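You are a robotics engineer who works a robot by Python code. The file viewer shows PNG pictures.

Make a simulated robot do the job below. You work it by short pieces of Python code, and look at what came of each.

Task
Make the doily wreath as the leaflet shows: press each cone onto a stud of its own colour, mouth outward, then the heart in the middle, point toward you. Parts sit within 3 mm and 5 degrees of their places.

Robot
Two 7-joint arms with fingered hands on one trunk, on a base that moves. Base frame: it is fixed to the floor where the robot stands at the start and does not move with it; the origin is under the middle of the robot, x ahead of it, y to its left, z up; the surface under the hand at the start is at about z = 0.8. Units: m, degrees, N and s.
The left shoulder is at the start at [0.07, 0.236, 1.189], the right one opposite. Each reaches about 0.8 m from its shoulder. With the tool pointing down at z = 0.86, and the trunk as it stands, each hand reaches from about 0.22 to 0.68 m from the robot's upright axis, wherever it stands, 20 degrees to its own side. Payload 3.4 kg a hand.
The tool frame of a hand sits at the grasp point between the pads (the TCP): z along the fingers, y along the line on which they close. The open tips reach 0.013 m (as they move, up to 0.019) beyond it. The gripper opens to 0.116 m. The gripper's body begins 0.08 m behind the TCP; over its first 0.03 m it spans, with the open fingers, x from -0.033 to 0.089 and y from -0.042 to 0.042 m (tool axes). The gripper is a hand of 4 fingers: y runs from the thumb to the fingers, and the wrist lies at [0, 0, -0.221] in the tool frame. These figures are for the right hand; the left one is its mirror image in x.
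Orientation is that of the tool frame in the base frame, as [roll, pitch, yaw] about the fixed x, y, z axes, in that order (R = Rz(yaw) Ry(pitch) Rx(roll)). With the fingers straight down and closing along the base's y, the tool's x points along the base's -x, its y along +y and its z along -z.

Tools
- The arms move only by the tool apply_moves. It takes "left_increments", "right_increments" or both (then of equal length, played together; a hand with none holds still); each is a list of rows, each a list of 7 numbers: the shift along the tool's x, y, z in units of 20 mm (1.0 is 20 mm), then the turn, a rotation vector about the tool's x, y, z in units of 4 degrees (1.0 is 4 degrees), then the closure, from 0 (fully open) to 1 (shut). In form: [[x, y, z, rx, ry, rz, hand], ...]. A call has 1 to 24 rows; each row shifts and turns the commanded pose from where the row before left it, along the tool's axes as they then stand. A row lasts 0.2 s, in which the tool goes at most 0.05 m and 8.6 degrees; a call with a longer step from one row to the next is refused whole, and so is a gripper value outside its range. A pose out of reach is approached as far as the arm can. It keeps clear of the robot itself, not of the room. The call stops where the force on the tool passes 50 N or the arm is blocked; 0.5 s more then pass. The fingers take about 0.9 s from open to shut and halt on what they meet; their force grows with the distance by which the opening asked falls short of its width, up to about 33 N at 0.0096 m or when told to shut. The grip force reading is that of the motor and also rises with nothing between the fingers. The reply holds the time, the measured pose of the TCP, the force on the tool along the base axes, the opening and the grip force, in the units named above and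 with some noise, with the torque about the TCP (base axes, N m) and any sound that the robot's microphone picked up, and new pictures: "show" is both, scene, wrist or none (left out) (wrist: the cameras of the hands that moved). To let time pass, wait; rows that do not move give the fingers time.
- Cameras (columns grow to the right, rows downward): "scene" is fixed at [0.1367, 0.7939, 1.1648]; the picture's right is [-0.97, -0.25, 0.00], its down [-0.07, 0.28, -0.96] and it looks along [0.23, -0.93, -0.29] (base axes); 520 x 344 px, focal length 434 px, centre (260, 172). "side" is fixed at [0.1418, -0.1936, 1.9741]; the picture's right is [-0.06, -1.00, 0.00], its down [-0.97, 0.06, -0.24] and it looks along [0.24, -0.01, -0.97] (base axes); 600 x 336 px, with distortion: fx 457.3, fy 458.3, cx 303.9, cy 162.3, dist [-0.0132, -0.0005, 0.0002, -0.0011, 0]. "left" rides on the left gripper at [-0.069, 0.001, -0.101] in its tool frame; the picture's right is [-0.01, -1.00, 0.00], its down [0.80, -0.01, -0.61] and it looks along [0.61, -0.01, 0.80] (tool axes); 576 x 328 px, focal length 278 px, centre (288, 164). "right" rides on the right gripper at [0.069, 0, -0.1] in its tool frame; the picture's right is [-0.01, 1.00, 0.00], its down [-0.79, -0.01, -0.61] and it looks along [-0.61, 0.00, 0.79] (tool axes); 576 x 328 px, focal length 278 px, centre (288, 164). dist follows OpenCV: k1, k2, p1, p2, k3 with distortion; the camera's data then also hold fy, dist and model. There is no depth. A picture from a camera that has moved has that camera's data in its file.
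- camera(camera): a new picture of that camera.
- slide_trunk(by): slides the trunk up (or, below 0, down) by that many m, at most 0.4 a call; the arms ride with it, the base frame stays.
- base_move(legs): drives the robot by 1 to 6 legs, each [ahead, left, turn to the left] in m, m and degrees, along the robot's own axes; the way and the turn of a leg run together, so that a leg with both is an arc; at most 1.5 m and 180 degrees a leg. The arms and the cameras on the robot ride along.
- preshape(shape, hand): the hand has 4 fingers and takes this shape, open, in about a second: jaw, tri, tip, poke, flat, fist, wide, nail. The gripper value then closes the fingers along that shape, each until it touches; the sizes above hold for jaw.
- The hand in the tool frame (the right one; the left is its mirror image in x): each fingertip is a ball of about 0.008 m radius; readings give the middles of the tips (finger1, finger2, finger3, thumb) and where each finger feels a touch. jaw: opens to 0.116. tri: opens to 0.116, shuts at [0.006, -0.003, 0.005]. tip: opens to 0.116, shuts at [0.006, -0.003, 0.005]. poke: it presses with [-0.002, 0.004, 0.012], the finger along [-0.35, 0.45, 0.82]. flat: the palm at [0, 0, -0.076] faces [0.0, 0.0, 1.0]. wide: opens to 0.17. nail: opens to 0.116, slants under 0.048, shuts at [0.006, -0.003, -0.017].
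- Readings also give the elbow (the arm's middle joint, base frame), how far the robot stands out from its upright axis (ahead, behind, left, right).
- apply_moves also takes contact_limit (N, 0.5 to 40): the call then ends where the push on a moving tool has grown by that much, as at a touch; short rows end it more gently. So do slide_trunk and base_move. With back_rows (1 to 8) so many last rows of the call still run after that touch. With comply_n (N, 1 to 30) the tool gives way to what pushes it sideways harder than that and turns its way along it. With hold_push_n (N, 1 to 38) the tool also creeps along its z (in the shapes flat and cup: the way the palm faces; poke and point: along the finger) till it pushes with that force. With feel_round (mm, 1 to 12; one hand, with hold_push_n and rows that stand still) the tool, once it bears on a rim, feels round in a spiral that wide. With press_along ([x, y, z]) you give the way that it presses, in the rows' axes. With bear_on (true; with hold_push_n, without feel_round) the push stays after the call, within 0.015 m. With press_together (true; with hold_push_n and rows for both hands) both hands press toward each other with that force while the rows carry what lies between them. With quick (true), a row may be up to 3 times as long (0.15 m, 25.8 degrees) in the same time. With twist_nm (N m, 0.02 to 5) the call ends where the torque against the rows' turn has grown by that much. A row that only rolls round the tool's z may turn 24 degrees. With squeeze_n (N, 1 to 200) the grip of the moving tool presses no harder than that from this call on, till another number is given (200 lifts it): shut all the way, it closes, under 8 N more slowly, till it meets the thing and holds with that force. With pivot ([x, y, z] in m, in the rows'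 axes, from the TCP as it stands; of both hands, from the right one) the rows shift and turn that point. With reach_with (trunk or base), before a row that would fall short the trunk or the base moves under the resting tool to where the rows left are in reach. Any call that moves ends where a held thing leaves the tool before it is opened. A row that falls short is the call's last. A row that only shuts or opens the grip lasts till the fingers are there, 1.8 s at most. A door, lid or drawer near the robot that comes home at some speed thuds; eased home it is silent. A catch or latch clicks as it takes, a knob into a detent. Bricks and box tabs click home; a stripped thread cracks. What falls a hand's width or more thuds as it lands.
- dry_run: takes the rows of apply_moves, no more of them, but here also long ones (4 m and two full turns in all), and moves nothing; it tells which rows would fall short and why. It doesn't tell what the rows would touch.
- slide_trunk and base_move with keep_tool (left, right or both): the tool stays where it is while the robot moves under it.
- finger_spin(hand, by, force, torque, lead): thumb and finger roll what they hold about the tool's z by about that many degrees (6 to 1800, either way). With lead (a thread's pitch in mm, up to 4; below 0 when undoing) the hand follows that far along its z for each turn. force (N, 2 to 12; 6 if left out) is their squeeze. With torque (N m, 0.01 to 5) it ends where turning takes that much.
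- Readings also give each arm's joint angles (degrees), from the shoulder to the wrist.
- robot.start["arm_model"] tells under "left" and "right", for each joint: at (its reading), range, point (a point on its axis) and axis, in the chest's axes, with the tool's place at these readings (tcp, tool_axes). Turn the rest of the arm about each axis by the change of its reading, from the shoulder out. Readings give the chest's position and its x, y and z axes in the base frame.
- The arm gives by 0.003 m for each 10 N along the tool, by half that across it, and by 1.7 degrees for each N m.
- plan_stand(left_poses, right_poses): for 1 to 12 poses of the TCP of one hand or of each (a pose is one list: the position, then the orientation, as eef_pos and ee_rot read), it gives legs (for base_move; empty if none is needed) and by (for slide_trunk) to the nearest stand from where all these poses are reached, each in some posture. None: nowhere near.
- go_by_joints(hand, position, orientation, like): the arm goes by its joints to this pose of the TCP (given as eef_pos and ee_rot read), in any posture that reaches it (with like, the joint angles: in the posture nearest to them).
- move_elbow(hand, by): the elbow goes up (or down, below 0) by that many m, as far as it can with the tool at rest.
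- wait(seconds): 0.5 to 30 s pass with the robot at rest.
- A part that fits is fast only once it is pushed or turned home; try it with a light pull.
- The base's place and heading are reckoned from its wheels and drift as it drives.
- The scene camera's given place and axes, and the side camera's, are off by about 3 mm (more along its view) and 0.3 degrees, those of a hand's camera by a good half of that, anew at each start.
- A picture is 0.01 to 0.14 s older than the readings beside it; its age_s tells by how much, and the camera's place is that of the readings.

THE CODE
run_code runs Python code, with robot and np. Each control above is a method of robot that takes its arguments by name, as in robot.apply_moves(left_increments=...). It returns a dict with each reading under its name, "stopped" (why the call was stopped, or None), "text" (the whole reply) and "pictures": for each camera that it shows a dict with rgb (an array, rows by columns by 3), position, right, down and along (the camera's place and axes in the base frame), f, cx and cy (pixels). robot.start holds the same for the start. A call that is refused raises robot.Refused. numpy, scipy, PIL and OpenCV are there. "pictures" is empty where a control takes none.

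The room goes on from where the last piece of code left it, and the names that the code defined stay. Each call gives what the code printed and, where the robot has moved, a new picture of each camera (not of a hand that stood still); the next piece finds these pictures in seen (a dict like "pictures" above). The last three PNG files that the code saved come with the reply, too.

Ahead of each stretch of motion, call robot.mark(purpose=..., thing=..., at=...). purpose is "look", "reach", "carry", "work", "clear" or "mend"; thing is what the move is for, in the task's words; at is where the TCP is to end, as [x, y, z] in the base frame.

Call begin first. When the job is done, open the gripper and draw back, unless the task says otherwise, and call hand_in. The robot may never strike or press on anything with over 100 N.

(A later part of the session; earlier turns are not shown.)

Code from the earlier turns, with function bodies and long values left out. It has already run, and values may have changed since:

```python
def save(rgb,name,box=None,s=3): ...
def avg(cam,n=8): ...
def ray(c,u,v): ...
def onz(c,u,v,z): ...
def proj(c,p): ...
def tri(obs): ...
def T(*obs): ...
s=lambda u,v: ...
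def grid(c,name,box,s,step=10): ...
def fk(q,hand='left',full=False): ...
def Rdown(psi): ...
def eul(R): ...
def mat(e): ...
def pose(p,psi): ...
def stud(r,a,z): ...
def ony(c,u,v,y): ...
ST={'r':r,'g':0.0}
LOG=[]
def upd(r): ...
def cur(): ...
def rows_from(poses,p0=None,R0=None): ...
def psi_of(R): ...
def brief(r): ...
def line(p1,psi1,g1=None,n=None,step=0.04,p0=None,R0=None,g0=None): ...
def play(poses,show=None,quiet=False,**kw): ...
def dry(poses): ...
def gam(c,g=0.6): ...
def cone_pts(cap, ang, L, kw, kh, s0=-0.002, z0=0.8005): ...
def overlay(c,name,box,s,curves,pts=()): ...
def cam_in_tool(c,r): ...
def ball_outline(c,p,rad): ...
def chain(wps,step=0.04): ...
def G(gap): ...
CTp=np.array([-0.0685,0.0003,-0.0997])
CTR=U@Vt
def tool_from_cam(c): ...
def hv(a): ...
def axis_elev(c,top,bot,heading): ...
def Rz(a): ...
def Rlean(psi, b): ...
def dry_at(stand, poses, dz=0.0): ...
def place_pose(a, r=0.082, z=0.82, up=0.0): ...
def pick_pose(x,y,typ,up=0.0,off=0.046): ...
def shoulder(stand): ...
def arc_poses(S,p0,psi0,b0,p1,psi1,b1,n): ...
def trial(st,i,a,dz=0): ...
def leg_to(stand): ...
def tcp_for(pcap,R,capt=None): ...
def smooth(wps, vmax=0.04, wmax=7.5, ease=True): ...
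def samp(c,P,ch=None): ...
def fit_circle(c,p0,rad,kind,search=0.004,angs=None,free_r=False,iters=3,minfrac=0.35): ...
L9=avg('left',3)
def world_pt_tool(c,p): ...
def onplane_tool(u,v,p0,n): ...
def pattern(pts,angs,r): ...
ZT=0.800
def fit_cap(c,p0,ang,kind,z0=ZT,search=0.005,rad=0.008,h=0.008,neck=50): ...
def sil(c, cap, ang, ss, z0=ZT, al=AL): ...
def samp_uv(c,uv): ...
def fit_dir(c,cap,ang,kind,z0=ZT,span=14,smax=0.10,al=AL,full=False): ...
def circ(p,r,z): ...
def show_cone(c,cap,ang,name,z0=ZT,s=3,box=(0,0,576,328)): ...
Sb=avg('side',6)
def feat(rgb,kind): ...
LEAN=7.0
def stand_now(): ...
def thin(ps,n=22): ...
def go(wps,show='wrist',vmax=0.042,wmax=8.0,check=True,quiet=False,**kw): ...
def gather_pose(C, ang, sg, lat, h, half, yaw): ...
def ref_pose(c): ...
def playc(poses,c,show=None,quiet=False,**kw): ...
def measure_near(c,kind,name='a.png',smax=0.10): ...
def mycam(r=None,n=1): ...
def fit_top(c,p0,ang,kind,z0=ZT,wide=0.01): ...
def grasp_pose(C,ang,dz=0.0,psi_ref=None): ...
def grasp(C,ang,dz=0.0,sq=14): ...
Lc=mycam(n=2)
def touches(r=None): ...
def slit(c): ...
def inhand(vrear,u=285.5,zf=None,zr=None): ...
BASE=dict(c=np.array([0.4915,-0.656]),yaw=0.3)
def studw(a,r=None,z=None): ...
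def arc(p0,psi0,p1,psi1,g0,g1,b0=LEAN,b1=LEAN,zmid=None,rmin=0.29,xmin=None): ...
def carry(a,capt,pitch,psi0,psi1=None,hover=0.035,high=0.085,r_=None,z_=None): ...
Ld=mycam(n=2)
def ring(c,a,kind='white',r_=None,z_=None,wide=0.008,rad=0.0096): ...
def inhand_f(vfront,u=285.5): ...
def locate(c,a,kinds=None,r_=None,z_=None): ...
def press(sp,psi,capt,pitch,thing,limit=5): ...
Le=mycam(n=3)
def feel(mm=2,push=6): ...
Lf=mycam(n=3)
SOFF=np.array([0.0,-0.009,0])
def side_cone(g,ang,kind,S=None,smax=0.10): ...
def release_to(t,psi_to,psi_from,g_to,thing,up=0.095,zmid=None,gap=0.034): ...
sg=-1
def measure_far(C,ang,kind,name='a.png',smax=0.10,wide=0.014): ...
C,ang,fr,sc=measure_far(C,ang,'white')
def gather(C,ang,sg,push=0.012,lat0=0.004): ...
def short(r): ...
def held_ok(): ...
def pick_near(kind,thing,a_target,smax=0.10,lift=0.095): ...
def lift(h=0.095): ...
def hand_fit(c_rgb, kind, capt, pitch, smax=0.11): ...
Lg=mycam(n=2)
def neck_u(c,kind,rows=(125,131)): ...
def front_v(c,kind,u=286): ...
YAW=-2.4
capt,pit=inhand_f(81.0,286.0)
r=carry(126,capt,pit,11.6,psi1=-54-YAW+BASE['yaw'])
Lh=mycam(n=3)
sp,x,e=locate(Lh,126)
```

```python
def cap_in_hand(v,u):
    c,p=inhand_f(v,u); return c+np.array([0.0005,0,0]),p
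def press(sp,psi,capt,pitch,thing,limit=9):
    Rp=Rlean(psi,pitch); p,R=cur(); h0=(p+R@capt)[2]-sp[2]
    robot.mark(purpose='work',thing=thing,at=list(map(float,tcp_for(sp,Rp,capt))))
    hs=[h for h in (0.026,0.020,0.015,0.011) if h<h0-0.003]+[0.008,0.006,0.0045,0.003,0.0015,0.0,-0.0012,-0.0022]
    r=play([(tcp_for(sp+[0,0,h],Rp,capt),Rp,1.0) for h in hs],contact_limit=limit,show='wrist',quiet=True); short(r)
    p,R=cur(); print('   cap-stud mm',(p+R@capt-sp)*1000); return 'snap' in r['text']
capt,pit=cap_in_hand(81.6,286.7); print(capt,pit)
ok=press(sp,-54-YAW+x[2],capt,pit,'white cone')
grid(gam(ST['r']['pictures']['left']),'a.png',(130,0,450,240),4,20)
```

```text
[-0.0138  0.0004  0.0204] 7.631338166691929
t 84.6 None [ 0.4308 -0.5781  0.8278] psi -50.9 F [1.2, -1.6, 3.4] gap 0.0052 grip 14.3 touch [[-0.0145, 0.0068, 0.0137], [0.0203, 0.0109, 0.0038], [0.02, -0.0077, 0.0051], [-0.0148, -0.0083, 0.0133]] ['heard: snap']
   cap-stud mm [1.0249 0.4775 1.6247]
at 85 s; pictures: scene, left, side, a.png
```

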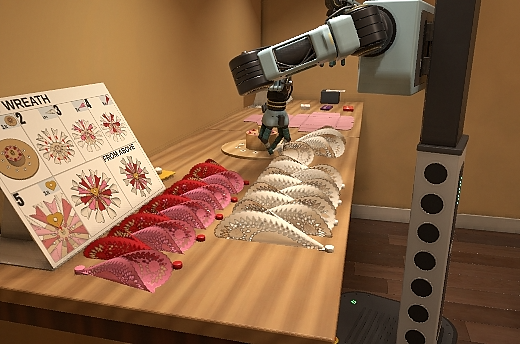

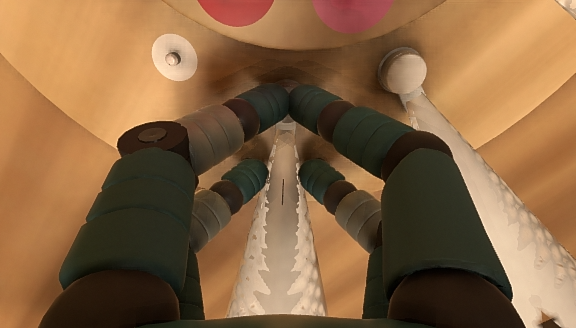

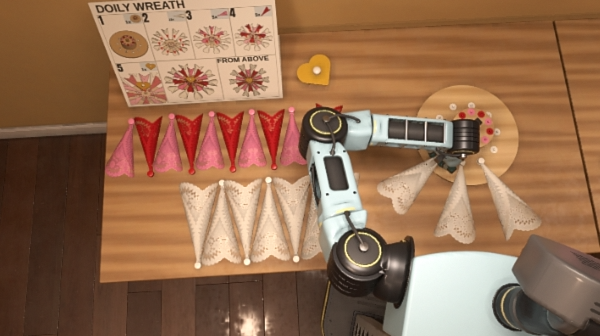

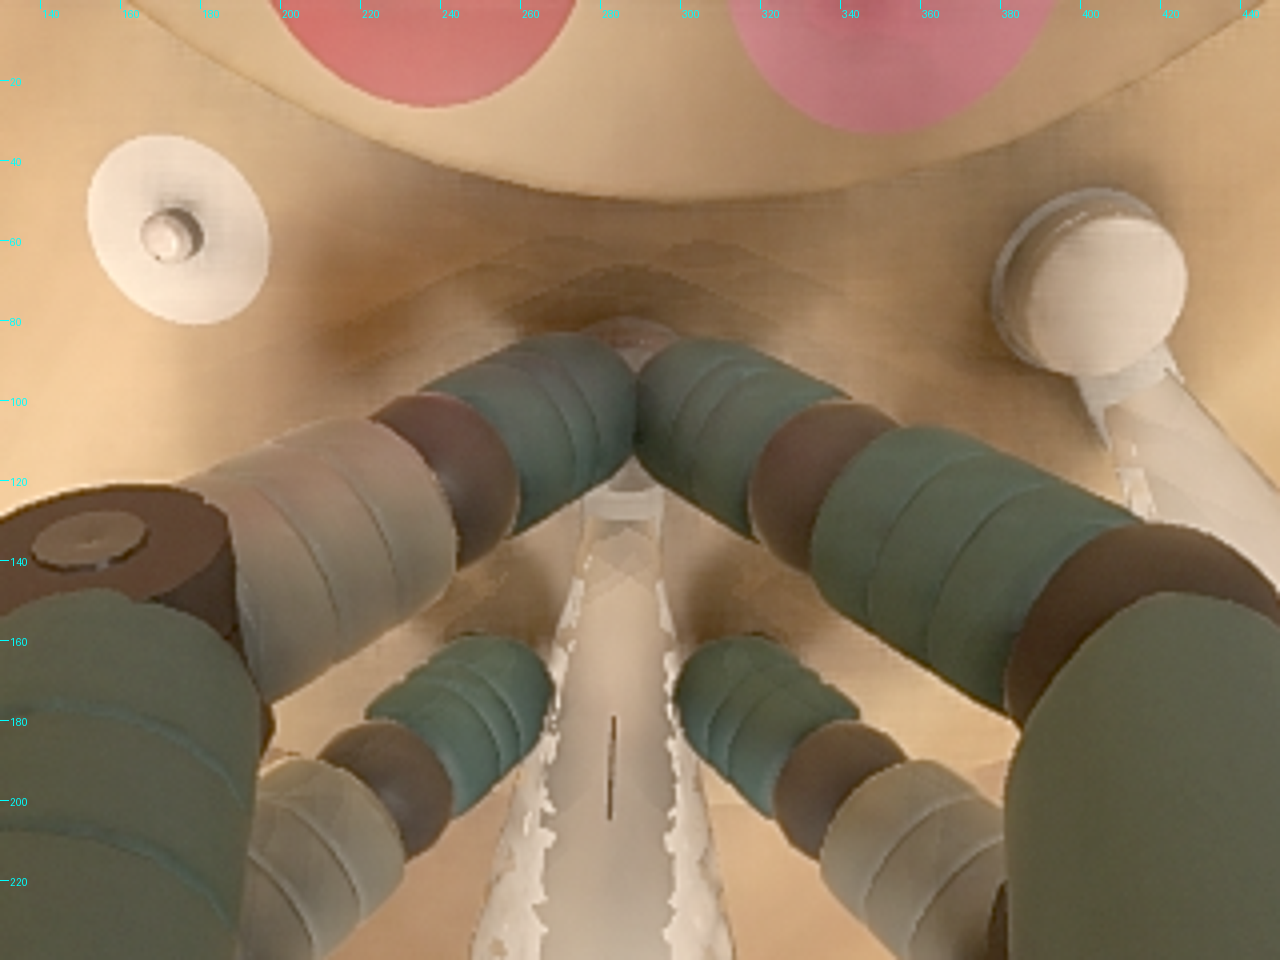

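```python
def yaw_in_hand(c,ucap=286.3):
    u,v0,v1=slit(c); n=Rlean(0,7.5).T@np.array([0,0,1.])
    a=onplane_tool(u,(v0+v1)/2,np.array([-0.014,0,0.0204])+0.0215*n,n); b=onplane_tool(ucap,81.5,np.array([-0.014,0,0.0204]),n)
    return float(-np.degrees(np.arctan2(a[1]-b[1],0.0455))),(u,v0,v1)
print(yaw_in_hand(Lh,286.7),yaw_in_hand(Ld,285.8),yaw_in_hand(L9,285.6))
J={'psi':-50.9}
def hover_info(a,kind='white',kinds=None,r_=None,z_=None):
    c=mycam(n=3); sp,x,e=locate(c,a,kinds,r_,z_); J.update(sp=sp,x=x,c=c,a=a)
    print('yaw in hand',yaw_in_hand(c)); grid(gam(c),'c.png',(250,60,320,140),11,5)
def fetch_white(g,ang0,sg,a,psi1=None,psi_pick=None,lat0=0.004):
    C,ang=side_cone(g,ang0,'white')
    t,Rr,psi=gather_pose(C,ang,sg,lat0,0.085,0.066,5)
    if psi_pick is not None: psi=psi+360*round((psi_pick-psi)/360)
    r=release_to(t,psi,J['psi'],0.0,('white cone','white cone'),zmid=0.915)
    C,ang,fr,sc=measure_far(C,ang,'white',name='b.png'); assert fr>0.75 and sc>0.1
    r=gather(C,ang,sg,lat0=lat0); short(r)
    p2=pick_near('white','white cone',studw(a)); psi=p2+360*round((psi-p2)/360)
    r=lift(); short(r); assert held_ok()
    yw,sl=yaw_in_hand(mycam(n=2)); print('yaw',yw,sl); yw=yw if abs(yw)<6 else 0
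    capt,pit=cap_in_hand(81.3,286.3)
    J['psi0']=(a-180 if psi1 is None else psi1); J['psi']=J['psi0']-yw+BASE['yaw']
    carry(a,capt,pit,psi,psi1=J['psi'])
    hover_info(a)
def do_press(v,u,thing,yw=None):
    capt,pit=cap_in_hand(v,u); yw=yaw_in_hand(J['c'],u)[0] if yw is None else yw
    J['psi']=J['psi0']-yw+J['x'][2]; J['capt']=capt; print('capt',capt,pit,'yaw',yw)
    ok=press(J['sp'],J['psi'],capt,pit,thing)
    if not ok:
        r=feel(); ok='snap' in r['text']
    assert ok
fetch_white((0.186,0.069),0,+1,234)
```

```text
(-2.0032766521819143, (np.float64(282.51743997480975), np.int64(179), np.int64(205))) (0.40612978256436816, (np.float64(285.79609373756676), np.int64(179), np.int64(206))) (0.26933635404551654, (np.float64(285.3717384636478), np.int64(178), np.int64(205)))
side {'p': array([0.1852, 0.069 , 0.808 ]), 'frac': 1.0} (np.float64(-2.625), 0.26710731438833574)
30 rows
t 94.8 stop None pos [0.2127 0.1227 0.8877] rot [179.9, 7.4, -7.7] psi 172.3 F [-0.2, 0.9, -0.6] T [0.04, 0.04, 0.05] gap 0.1142 grip 0.0
  tips [[-0.0187, 0.0663, 0.0041], [0.0191, 0.0658, 0.0056], [0.0191, -0.0651, 0.0049], [-0.0177, -0.0659, 0.0035]] q [72.3, 141.3, -105.0, 97.4, -83.5, 68.4, 51.0] chest [0.0327, -0.5005, 1.1903]
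  >> left joints allow a turn about the tool's z of: [220.0, -120.0]
hand {'p': array([0.1852, 0.0606, 0.808 ]), 'frac': 1.0} (np.float64(-3.875), 0.21972675107172812) shift [0.  0.6 0. ]
t 98.3 None [0.211  0.0987 0.8217] psi 165.2 F [-0.8, -0.3, 0.3] gap 0.0301 grip 0.0 touch [None, None, None, None] []
cap [0.192  0.1012 0.808 ] frac 1.00 dir (np.float64(345.32500000000005), 0.302569674375493) in tool [-0.0172  0.0025  0.0159] psi 165.20000000000002
adjust [-0.5369  1.9105  4.6183] 0.125
t 100.5 stop None pos [0.2083 0.098  0.8181] rot [-179.9, 7.1, -14.8] psi 165.2 F [-0.1, 0.8, 3.5] T [0.11, 0.04, -0.01] gap 0.0058 grip 13.8
  tips [[-0.0188, 0.007, 0.0051], [0.0189, 0.0165, 0.0034], [0.0187, -0.0153, 0.004], [-0.0195, -0.0076, 0.0033]] q [71.6, 136.8, -116.8, 99.9, -86.9, 54.7, 50.4] chest [0.0328, -0.5017, 1.1862]
  >> left_touch: [[-0.0159, 0.0079, 0.0133], [0.0203, 0.0113, 0.0038], [0.0203, -0.0099, 0.0037], [-0.0153, -0.0073, 0.0126]]
  >> left joints allow a turn about the tool's z of: [220.0, -120.0]
t 102.0 stopped in row 5 (left hand): the held thing left the tool; the commanded pose is now the measured one [0.2083 0.0979 0.8803] psi 165.3 F [0.6, 1.1, 0.2] gap 0.0 grip 1.5 touch [None, None, None, None] []
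Traceback (most recent call last):
  File "code44", line 32, in <module>
    fetch_white((0.186,0.069),0,+1,234)
    ~~~~~~~~~~~^^^^^^^^^^^^^^^^^^^^^^^^
  File "code44", line 19, in fetch_white
    r=lift(); short(r); assert held_ok()
                               ~~~~~~~^^
AssertionError
at 102 s; pictures: scene, left, side, b.png, a.png
```

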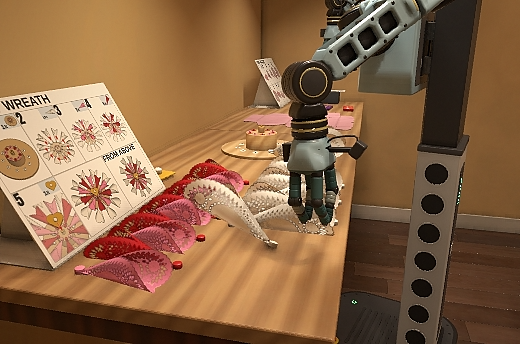

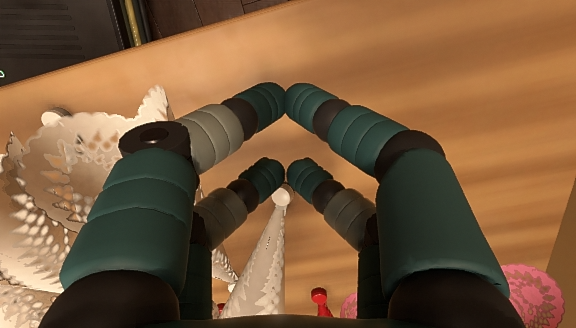

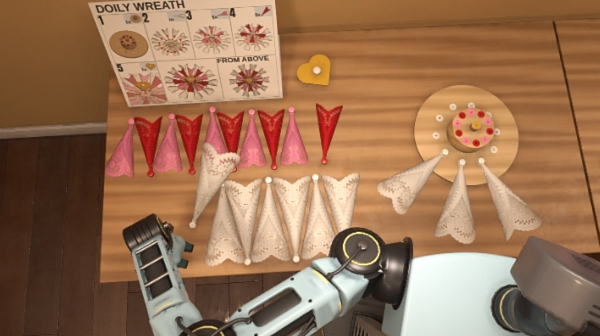

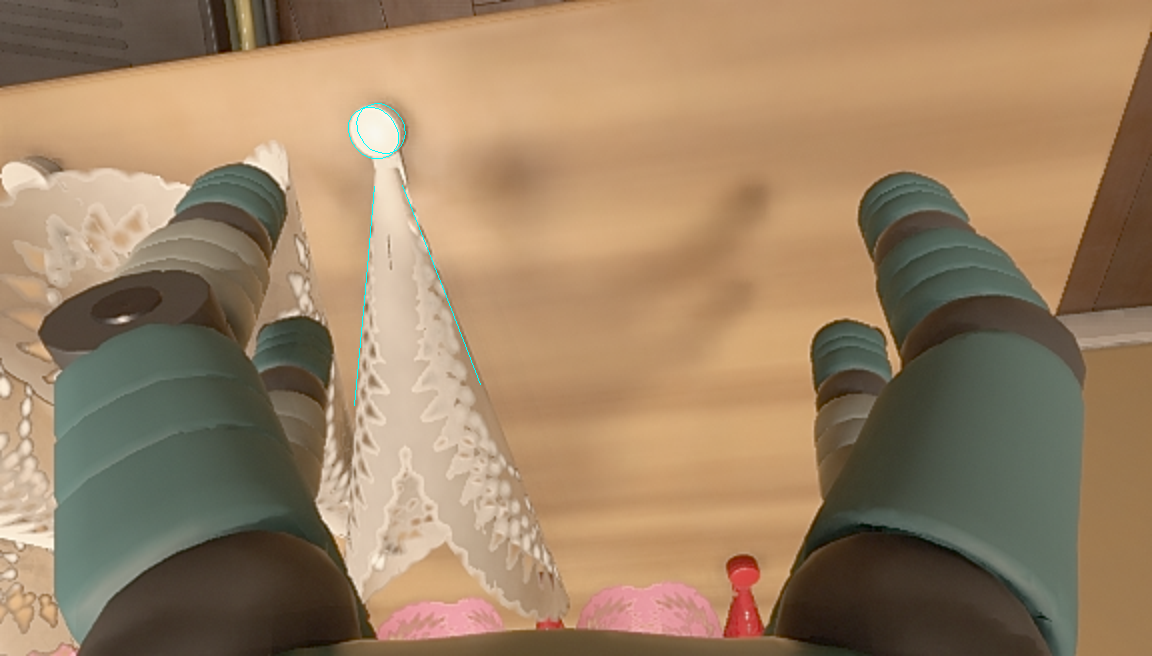

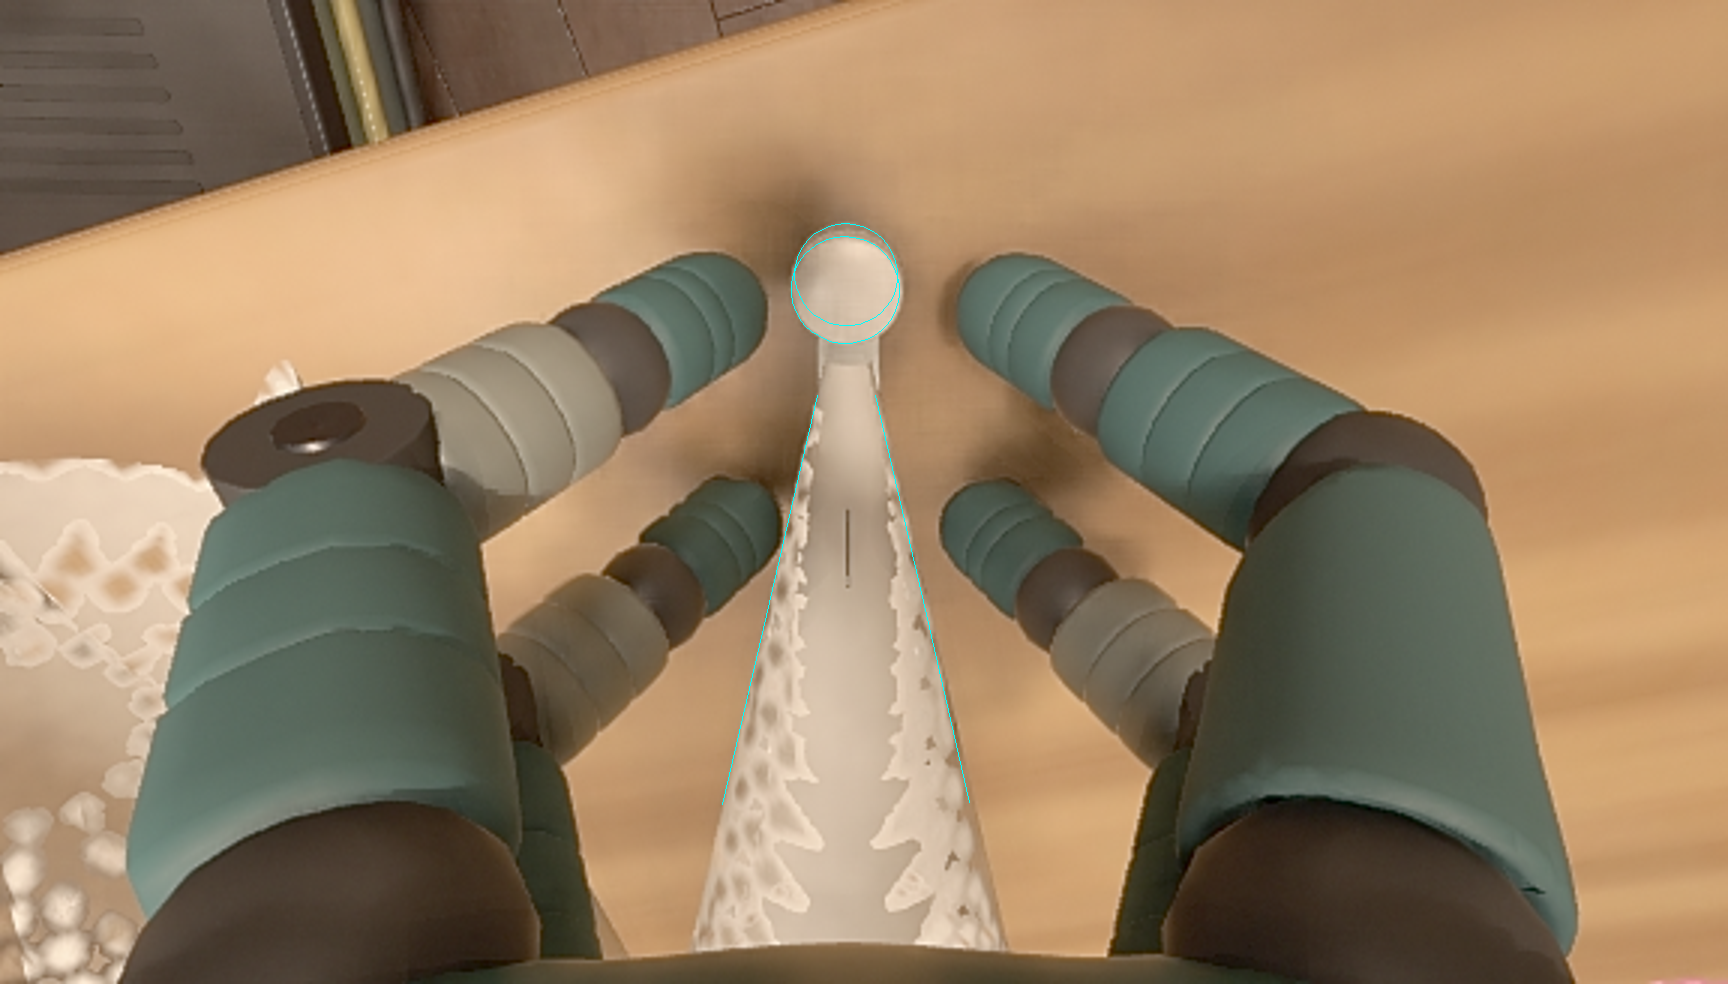

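```python
Sm=avg('side',8); Cm=avg('scene',4); Lm=mycam(n=3)
a=np.concatenate([Sb['rgb'][95:275,150:290],Sm['rgb'][95:275,150:290]],1); save(a,'a.png',s=6)
grid(gam(Cm),'b.png',(150,160,340,280),8)
grid(gam(Lm),'c.png',(170,140,400,328),6)
print(LOG[-1]['text'][-400:])
```

```text
the tool's z of: [220.0, -220.0]
trunk travel left (down, up): [-0.695, 0.245]
robot x, y, heading: [0.0334, -0.5007, -15.0]
stands out: [0.399, 0.263, 0.676, 0.573]
chest position: [0.0334, -0.4994, 1.1895]
chest axes: [[0.9657, -0.2597, -0.0005], [0.2597, 0.9657, -0.001], [0.0007, 0.0008, 1.0]]
stopped in row 5 (left hand): the held thing left the tool; the commanded pose is now the measured one
at 102 s; pictures: a.png, b.png, c.png
```

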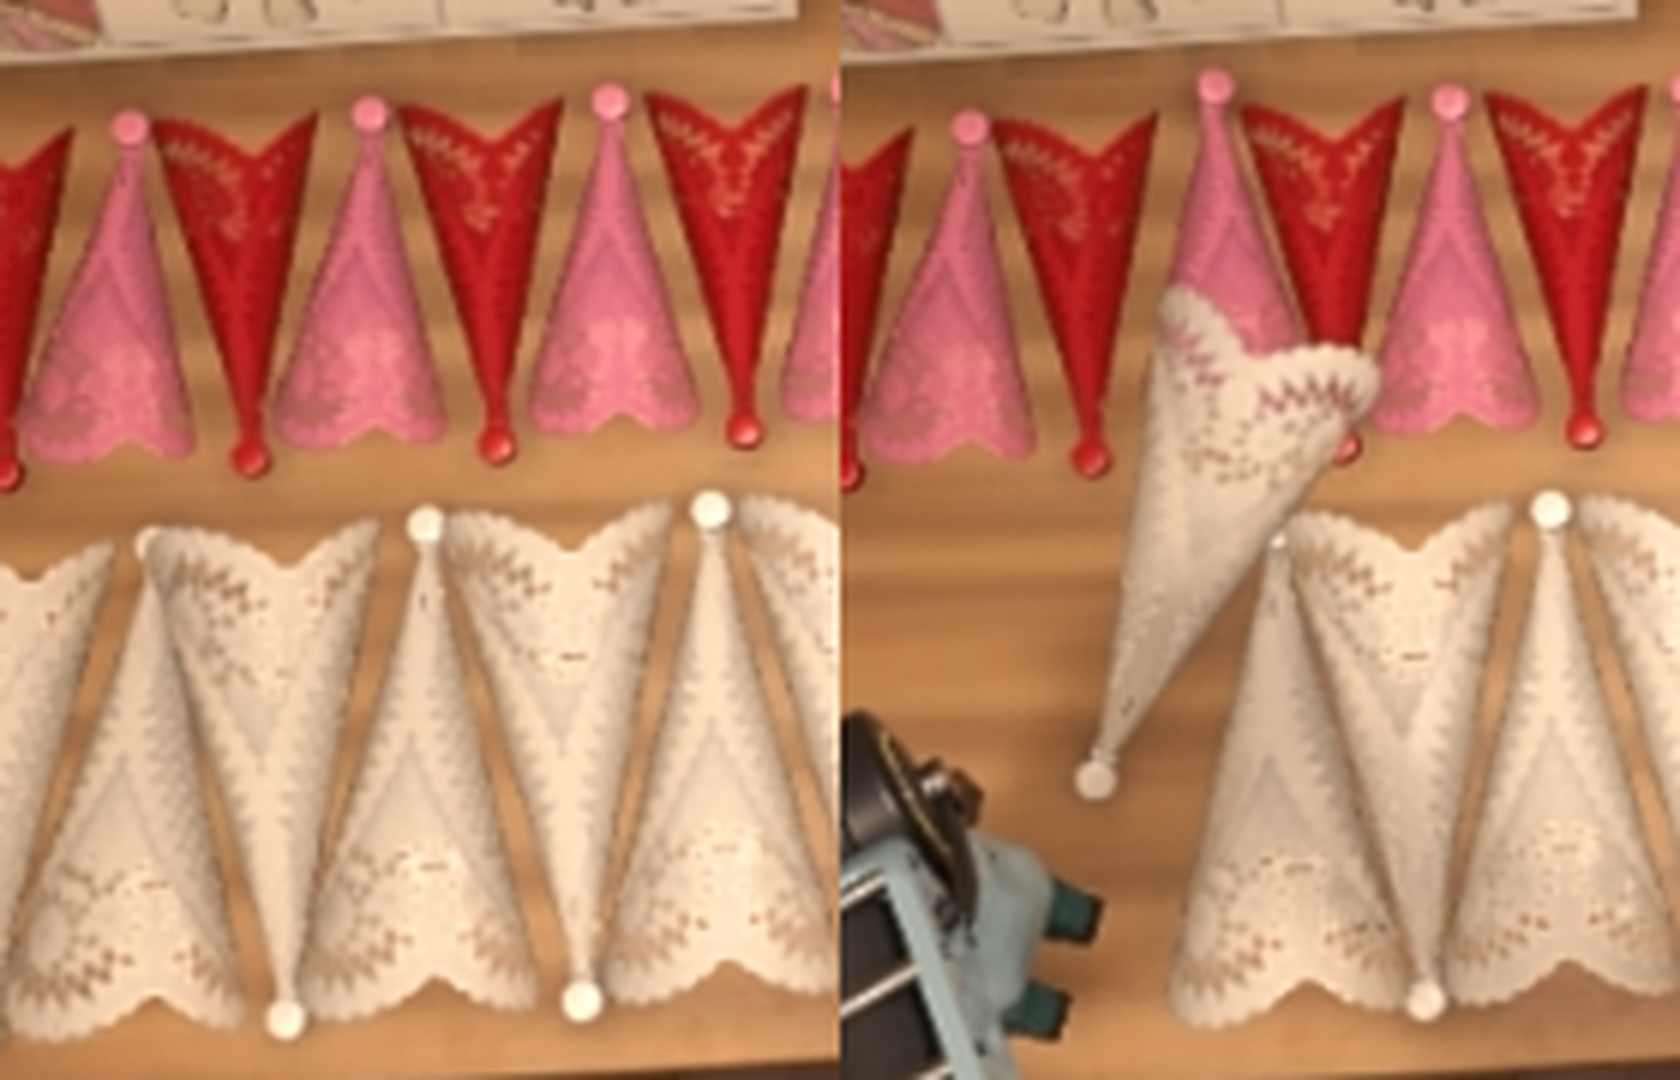

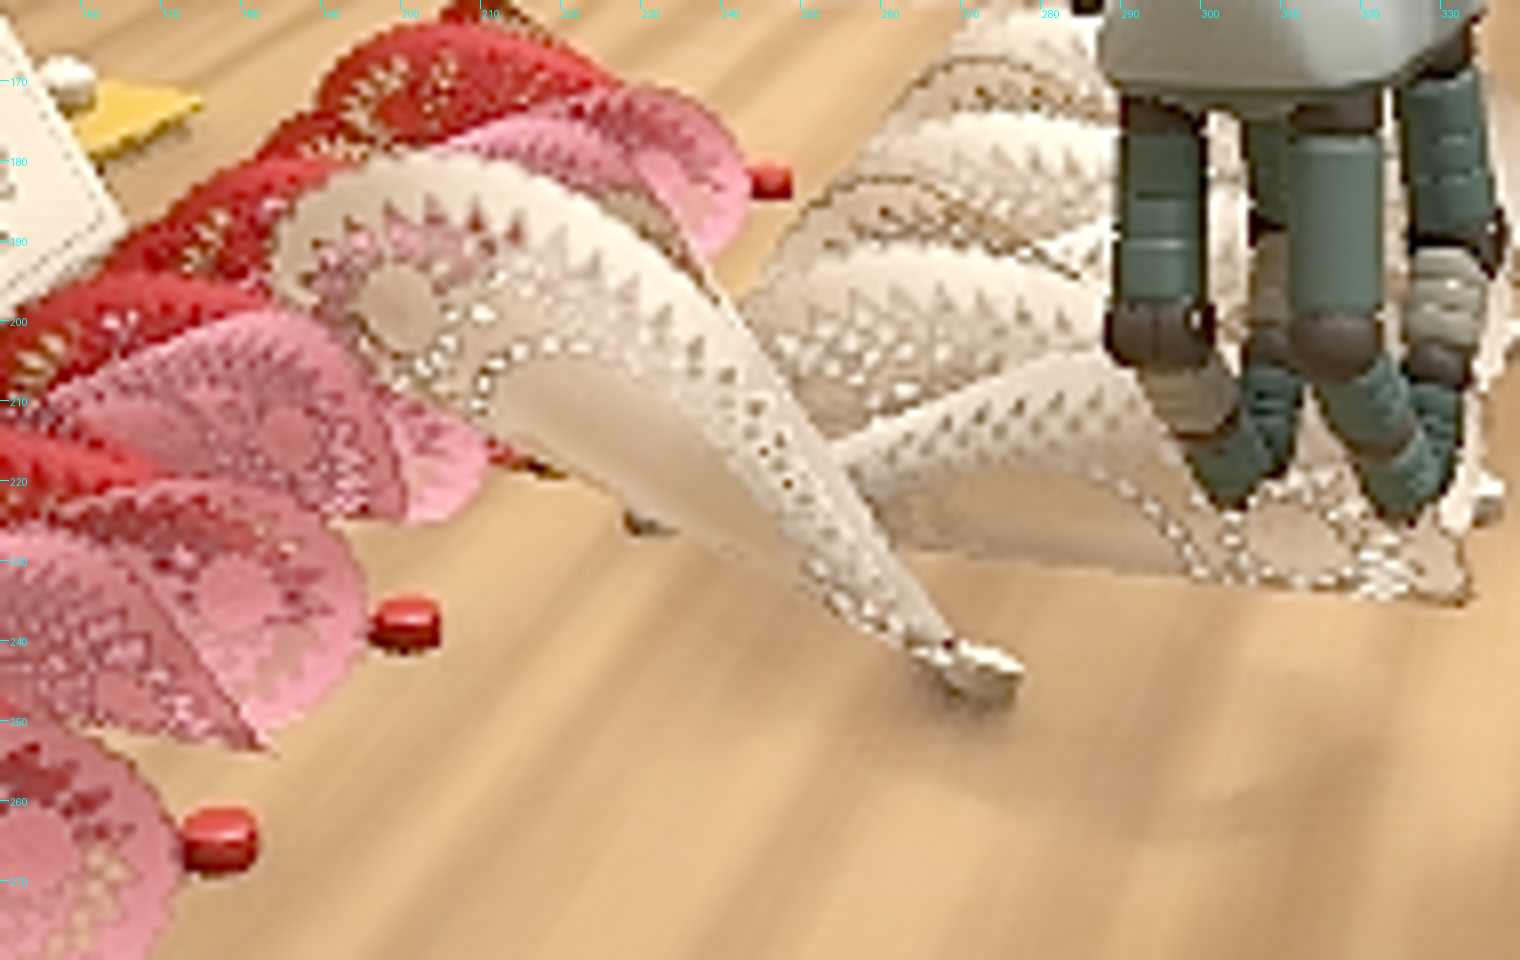

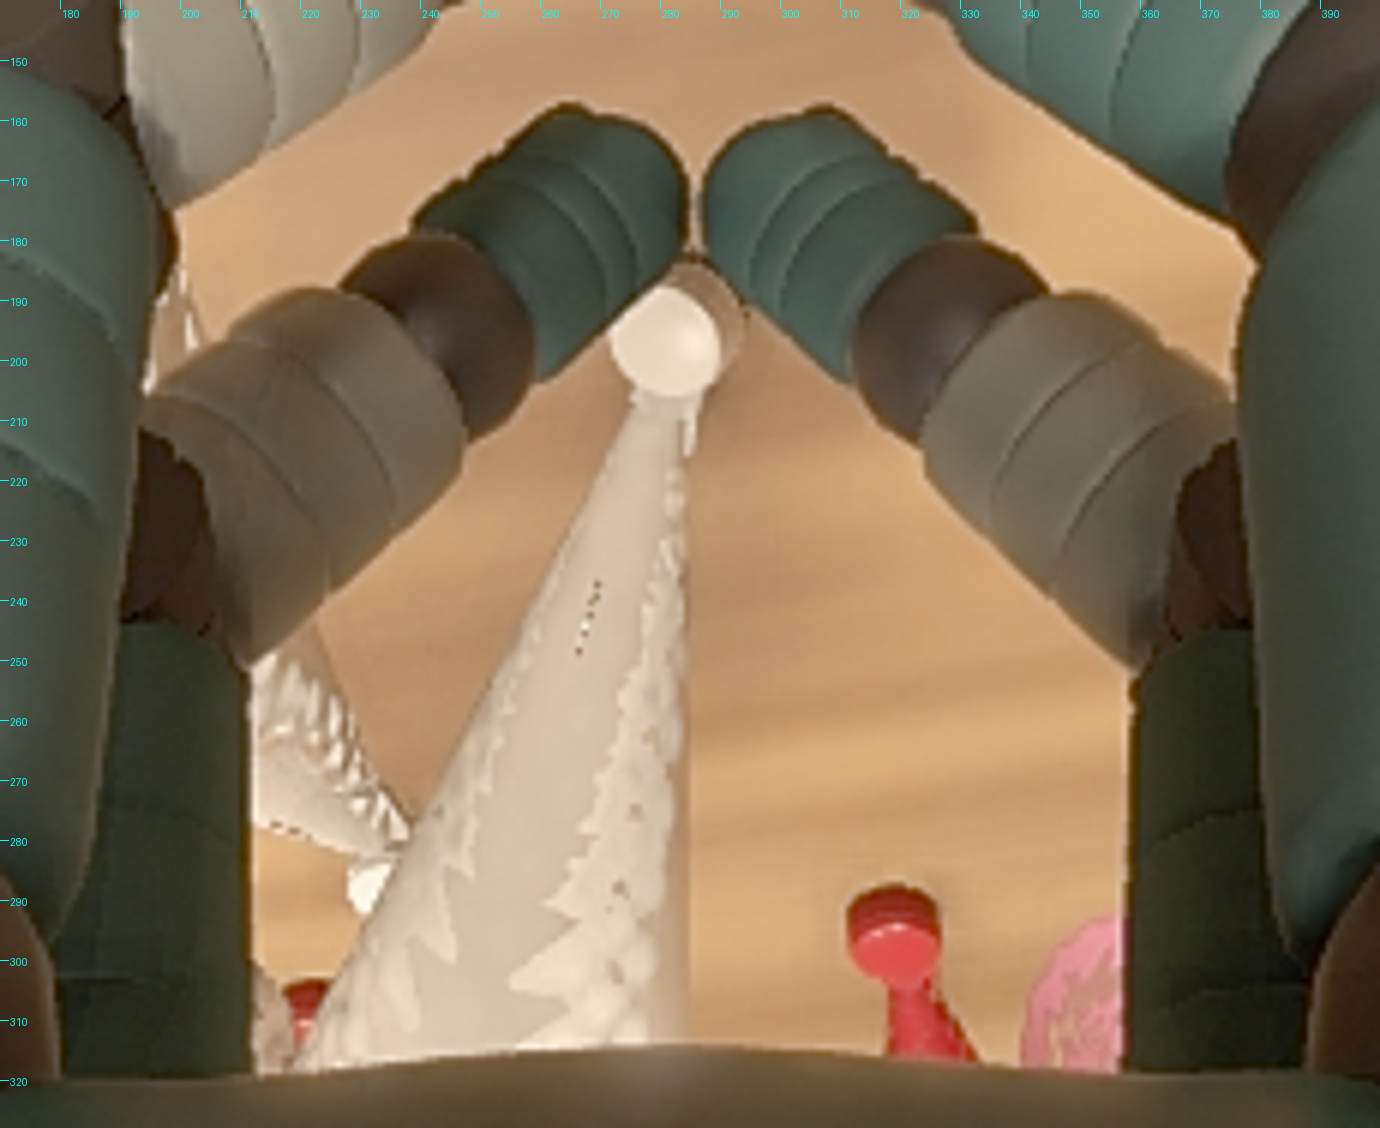

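```python
print(tri([(Sm,192.5,224.8),(Cm,273,243)]))
Cx=onz(Lm,280.7,196.7,0.8095); print(Cx, onz(Sm,192.5,224.8,0.8095)+SOFF)
m=onz(Sm,150+(1250-840)/6,95+357/6,0.85)+SOFF; ang=np.degrees(np.arctan2(*(m-Cx)[1::-1])); print(m,ang)
ang=-19.
u=hv(ang); n=hv(ang+90)
def hp(Pinner,psi,half):
    R=Rlean(psi,LEAN); ysg=-np.sign((R.T@n)[1]); return Pinner-R@np.array([0.019,ysg*half,0.005]),R,G(2*half-0.016)
B=np.array([Cx[0],Cx[1],ZT])+u*0.0145
def at(lat,h,back=0.0): return B-n*lat+np.array([0,0,h])+hv(155)*back
robot.mark(purpose='mend',thing='white cone',at=[0.21,0.12,0.818])
w1=[hp(at(0.019,0.060),161,0.06),hp(at(0.019,0.035),161,0.066),hp(at(0.019,0.012),161,0.066)]
r=go(w1,vmax=0.025)
Ln=mycam(n=2); grid(gam(Ln),'a.png',(60,40,400,328),4)
```

```text
(array([0.2897, 0.0818, 0.8084]), [array([-0.2, -1. ]), array([1.4, 0.3])])
[0.2839 0.0733 0.8095] [0.287  0.0721 0.8095]
[ 0.4564 -0.0033  0.85  ] -23.94985088156839
7 rows
t 104.1 stop None pos [0.2965 0.119  0.8209] rot [180.0, 7.1, -19.2] psi 160.8 F [-0.5, -0.3, 0.3] T [0.03, 0.01, -0.01] gap 0.1161 grip 0.0
  tips [[-0.0191, 0.0664, 0.0038], [0.0189, 0.0657, 0.0056], [0.0192, -0.0654, 0.0054], [-0.0188, -0.0656, 0.0046]] q [65.5, 120.4, -110.3, 87.7, -78.4, 55.2, 48.2] chest [0.0335, -0.4999, 1.1891]
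  >> left joints allow a turn about the tool's z of: [220.0, -130.0]
at 104 s; pictures: scene, left, side, a.png
```

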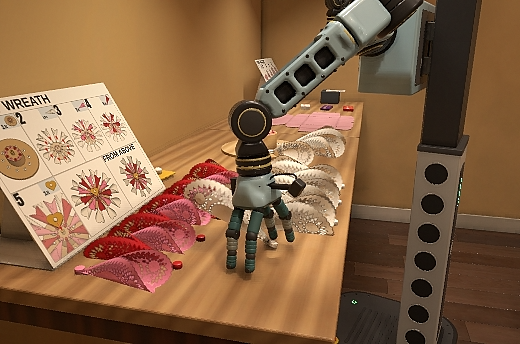

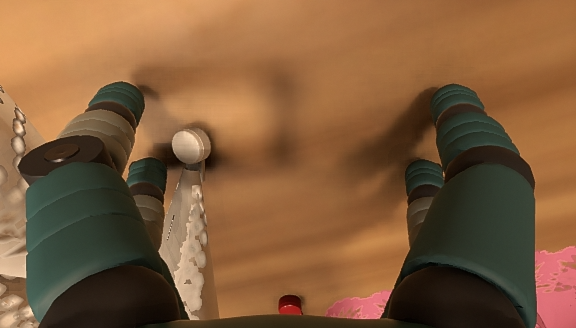

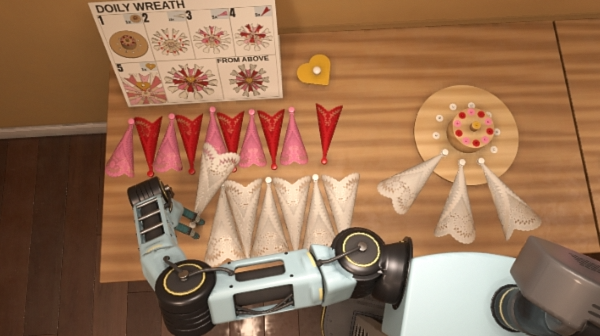

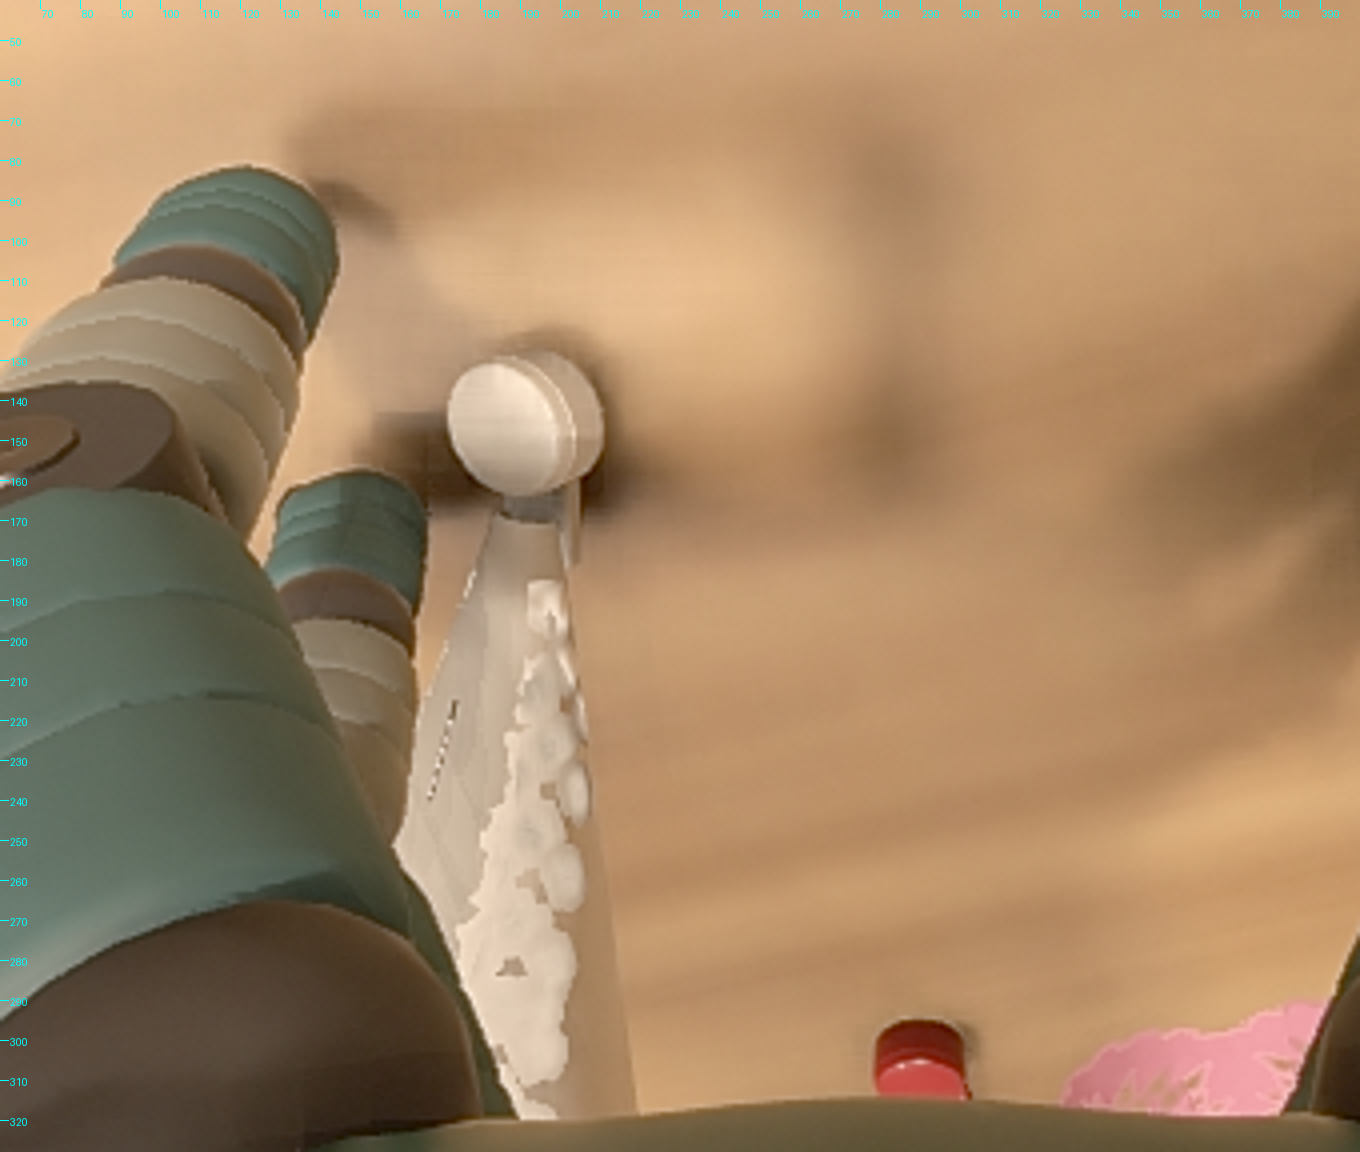

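```python
Cx=onz(Ln,185,147,0.8095); print(Cx); B=np.array([Cx[0],Cx[1],ZT])+u*0.0150+n*0.002
ps=[]
for i in range(1,8):
    s=i/7; half=0.066+(0.0145-0.066)*s; ps.append(hp(at(0.019+(-0.004-0.019)*s,0.0115-0.001*s),160,half))
ps.append(ps[-1])
for b in (0.005,0.012,0.021,0.031,0.042,0.053,0.064,0.074,0.08): ps.append(hp(at(-0.004,0.0105,b),159,0.0145))
r=play(ps,squeeze_n=4,show='wrist'); short(r)
Ln=mycam(n=2); grid(gam(Ln),'a.png',(150,40,430,328),4)
Cm=avg('scene',3); grid(gam(Cm),'b.png',(150,160,360,290),7)
```

```text
[0.285  0.0715 0.8095]
t 108.1 stop None pos [0.216  0.1261 0.8177] rot [-179.9, 7.1, -20.5] psi 159.5 F [-0.1, -0.2, 0.6] T [-0.04, 0.0, 0.01] gap 0.0117 grip 0.0
  tips [[-0.0187, 0.0149, 0.0055], [0.0187, 0.0149, 0.0049], [0.0193, -0.0134, 0.0047], [-0.0198, -0.0151, 0.0053]] q [66.9, 130.8, -117.2, 92.3, -79.2, 50.2, 39.8] chest [0.0334, -0.5006, 1.191]
  >> left_touch: [-, [0.0213, 0.0138, 0.0131], -, -]
  >> left joints allow a turn about the tool's z of: [210.0, -220.0]
t 108.1 None [0.216  0.1261 0.8177] psi 159.5 F [-0.1, -0.2, 0.6] gap 0.0117 grip 0.0 touch [None, [0.0213, 0.0138, 0.0131], None, None] []
at 108 s; pictures: scene, left, side, a.png, b.png
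```

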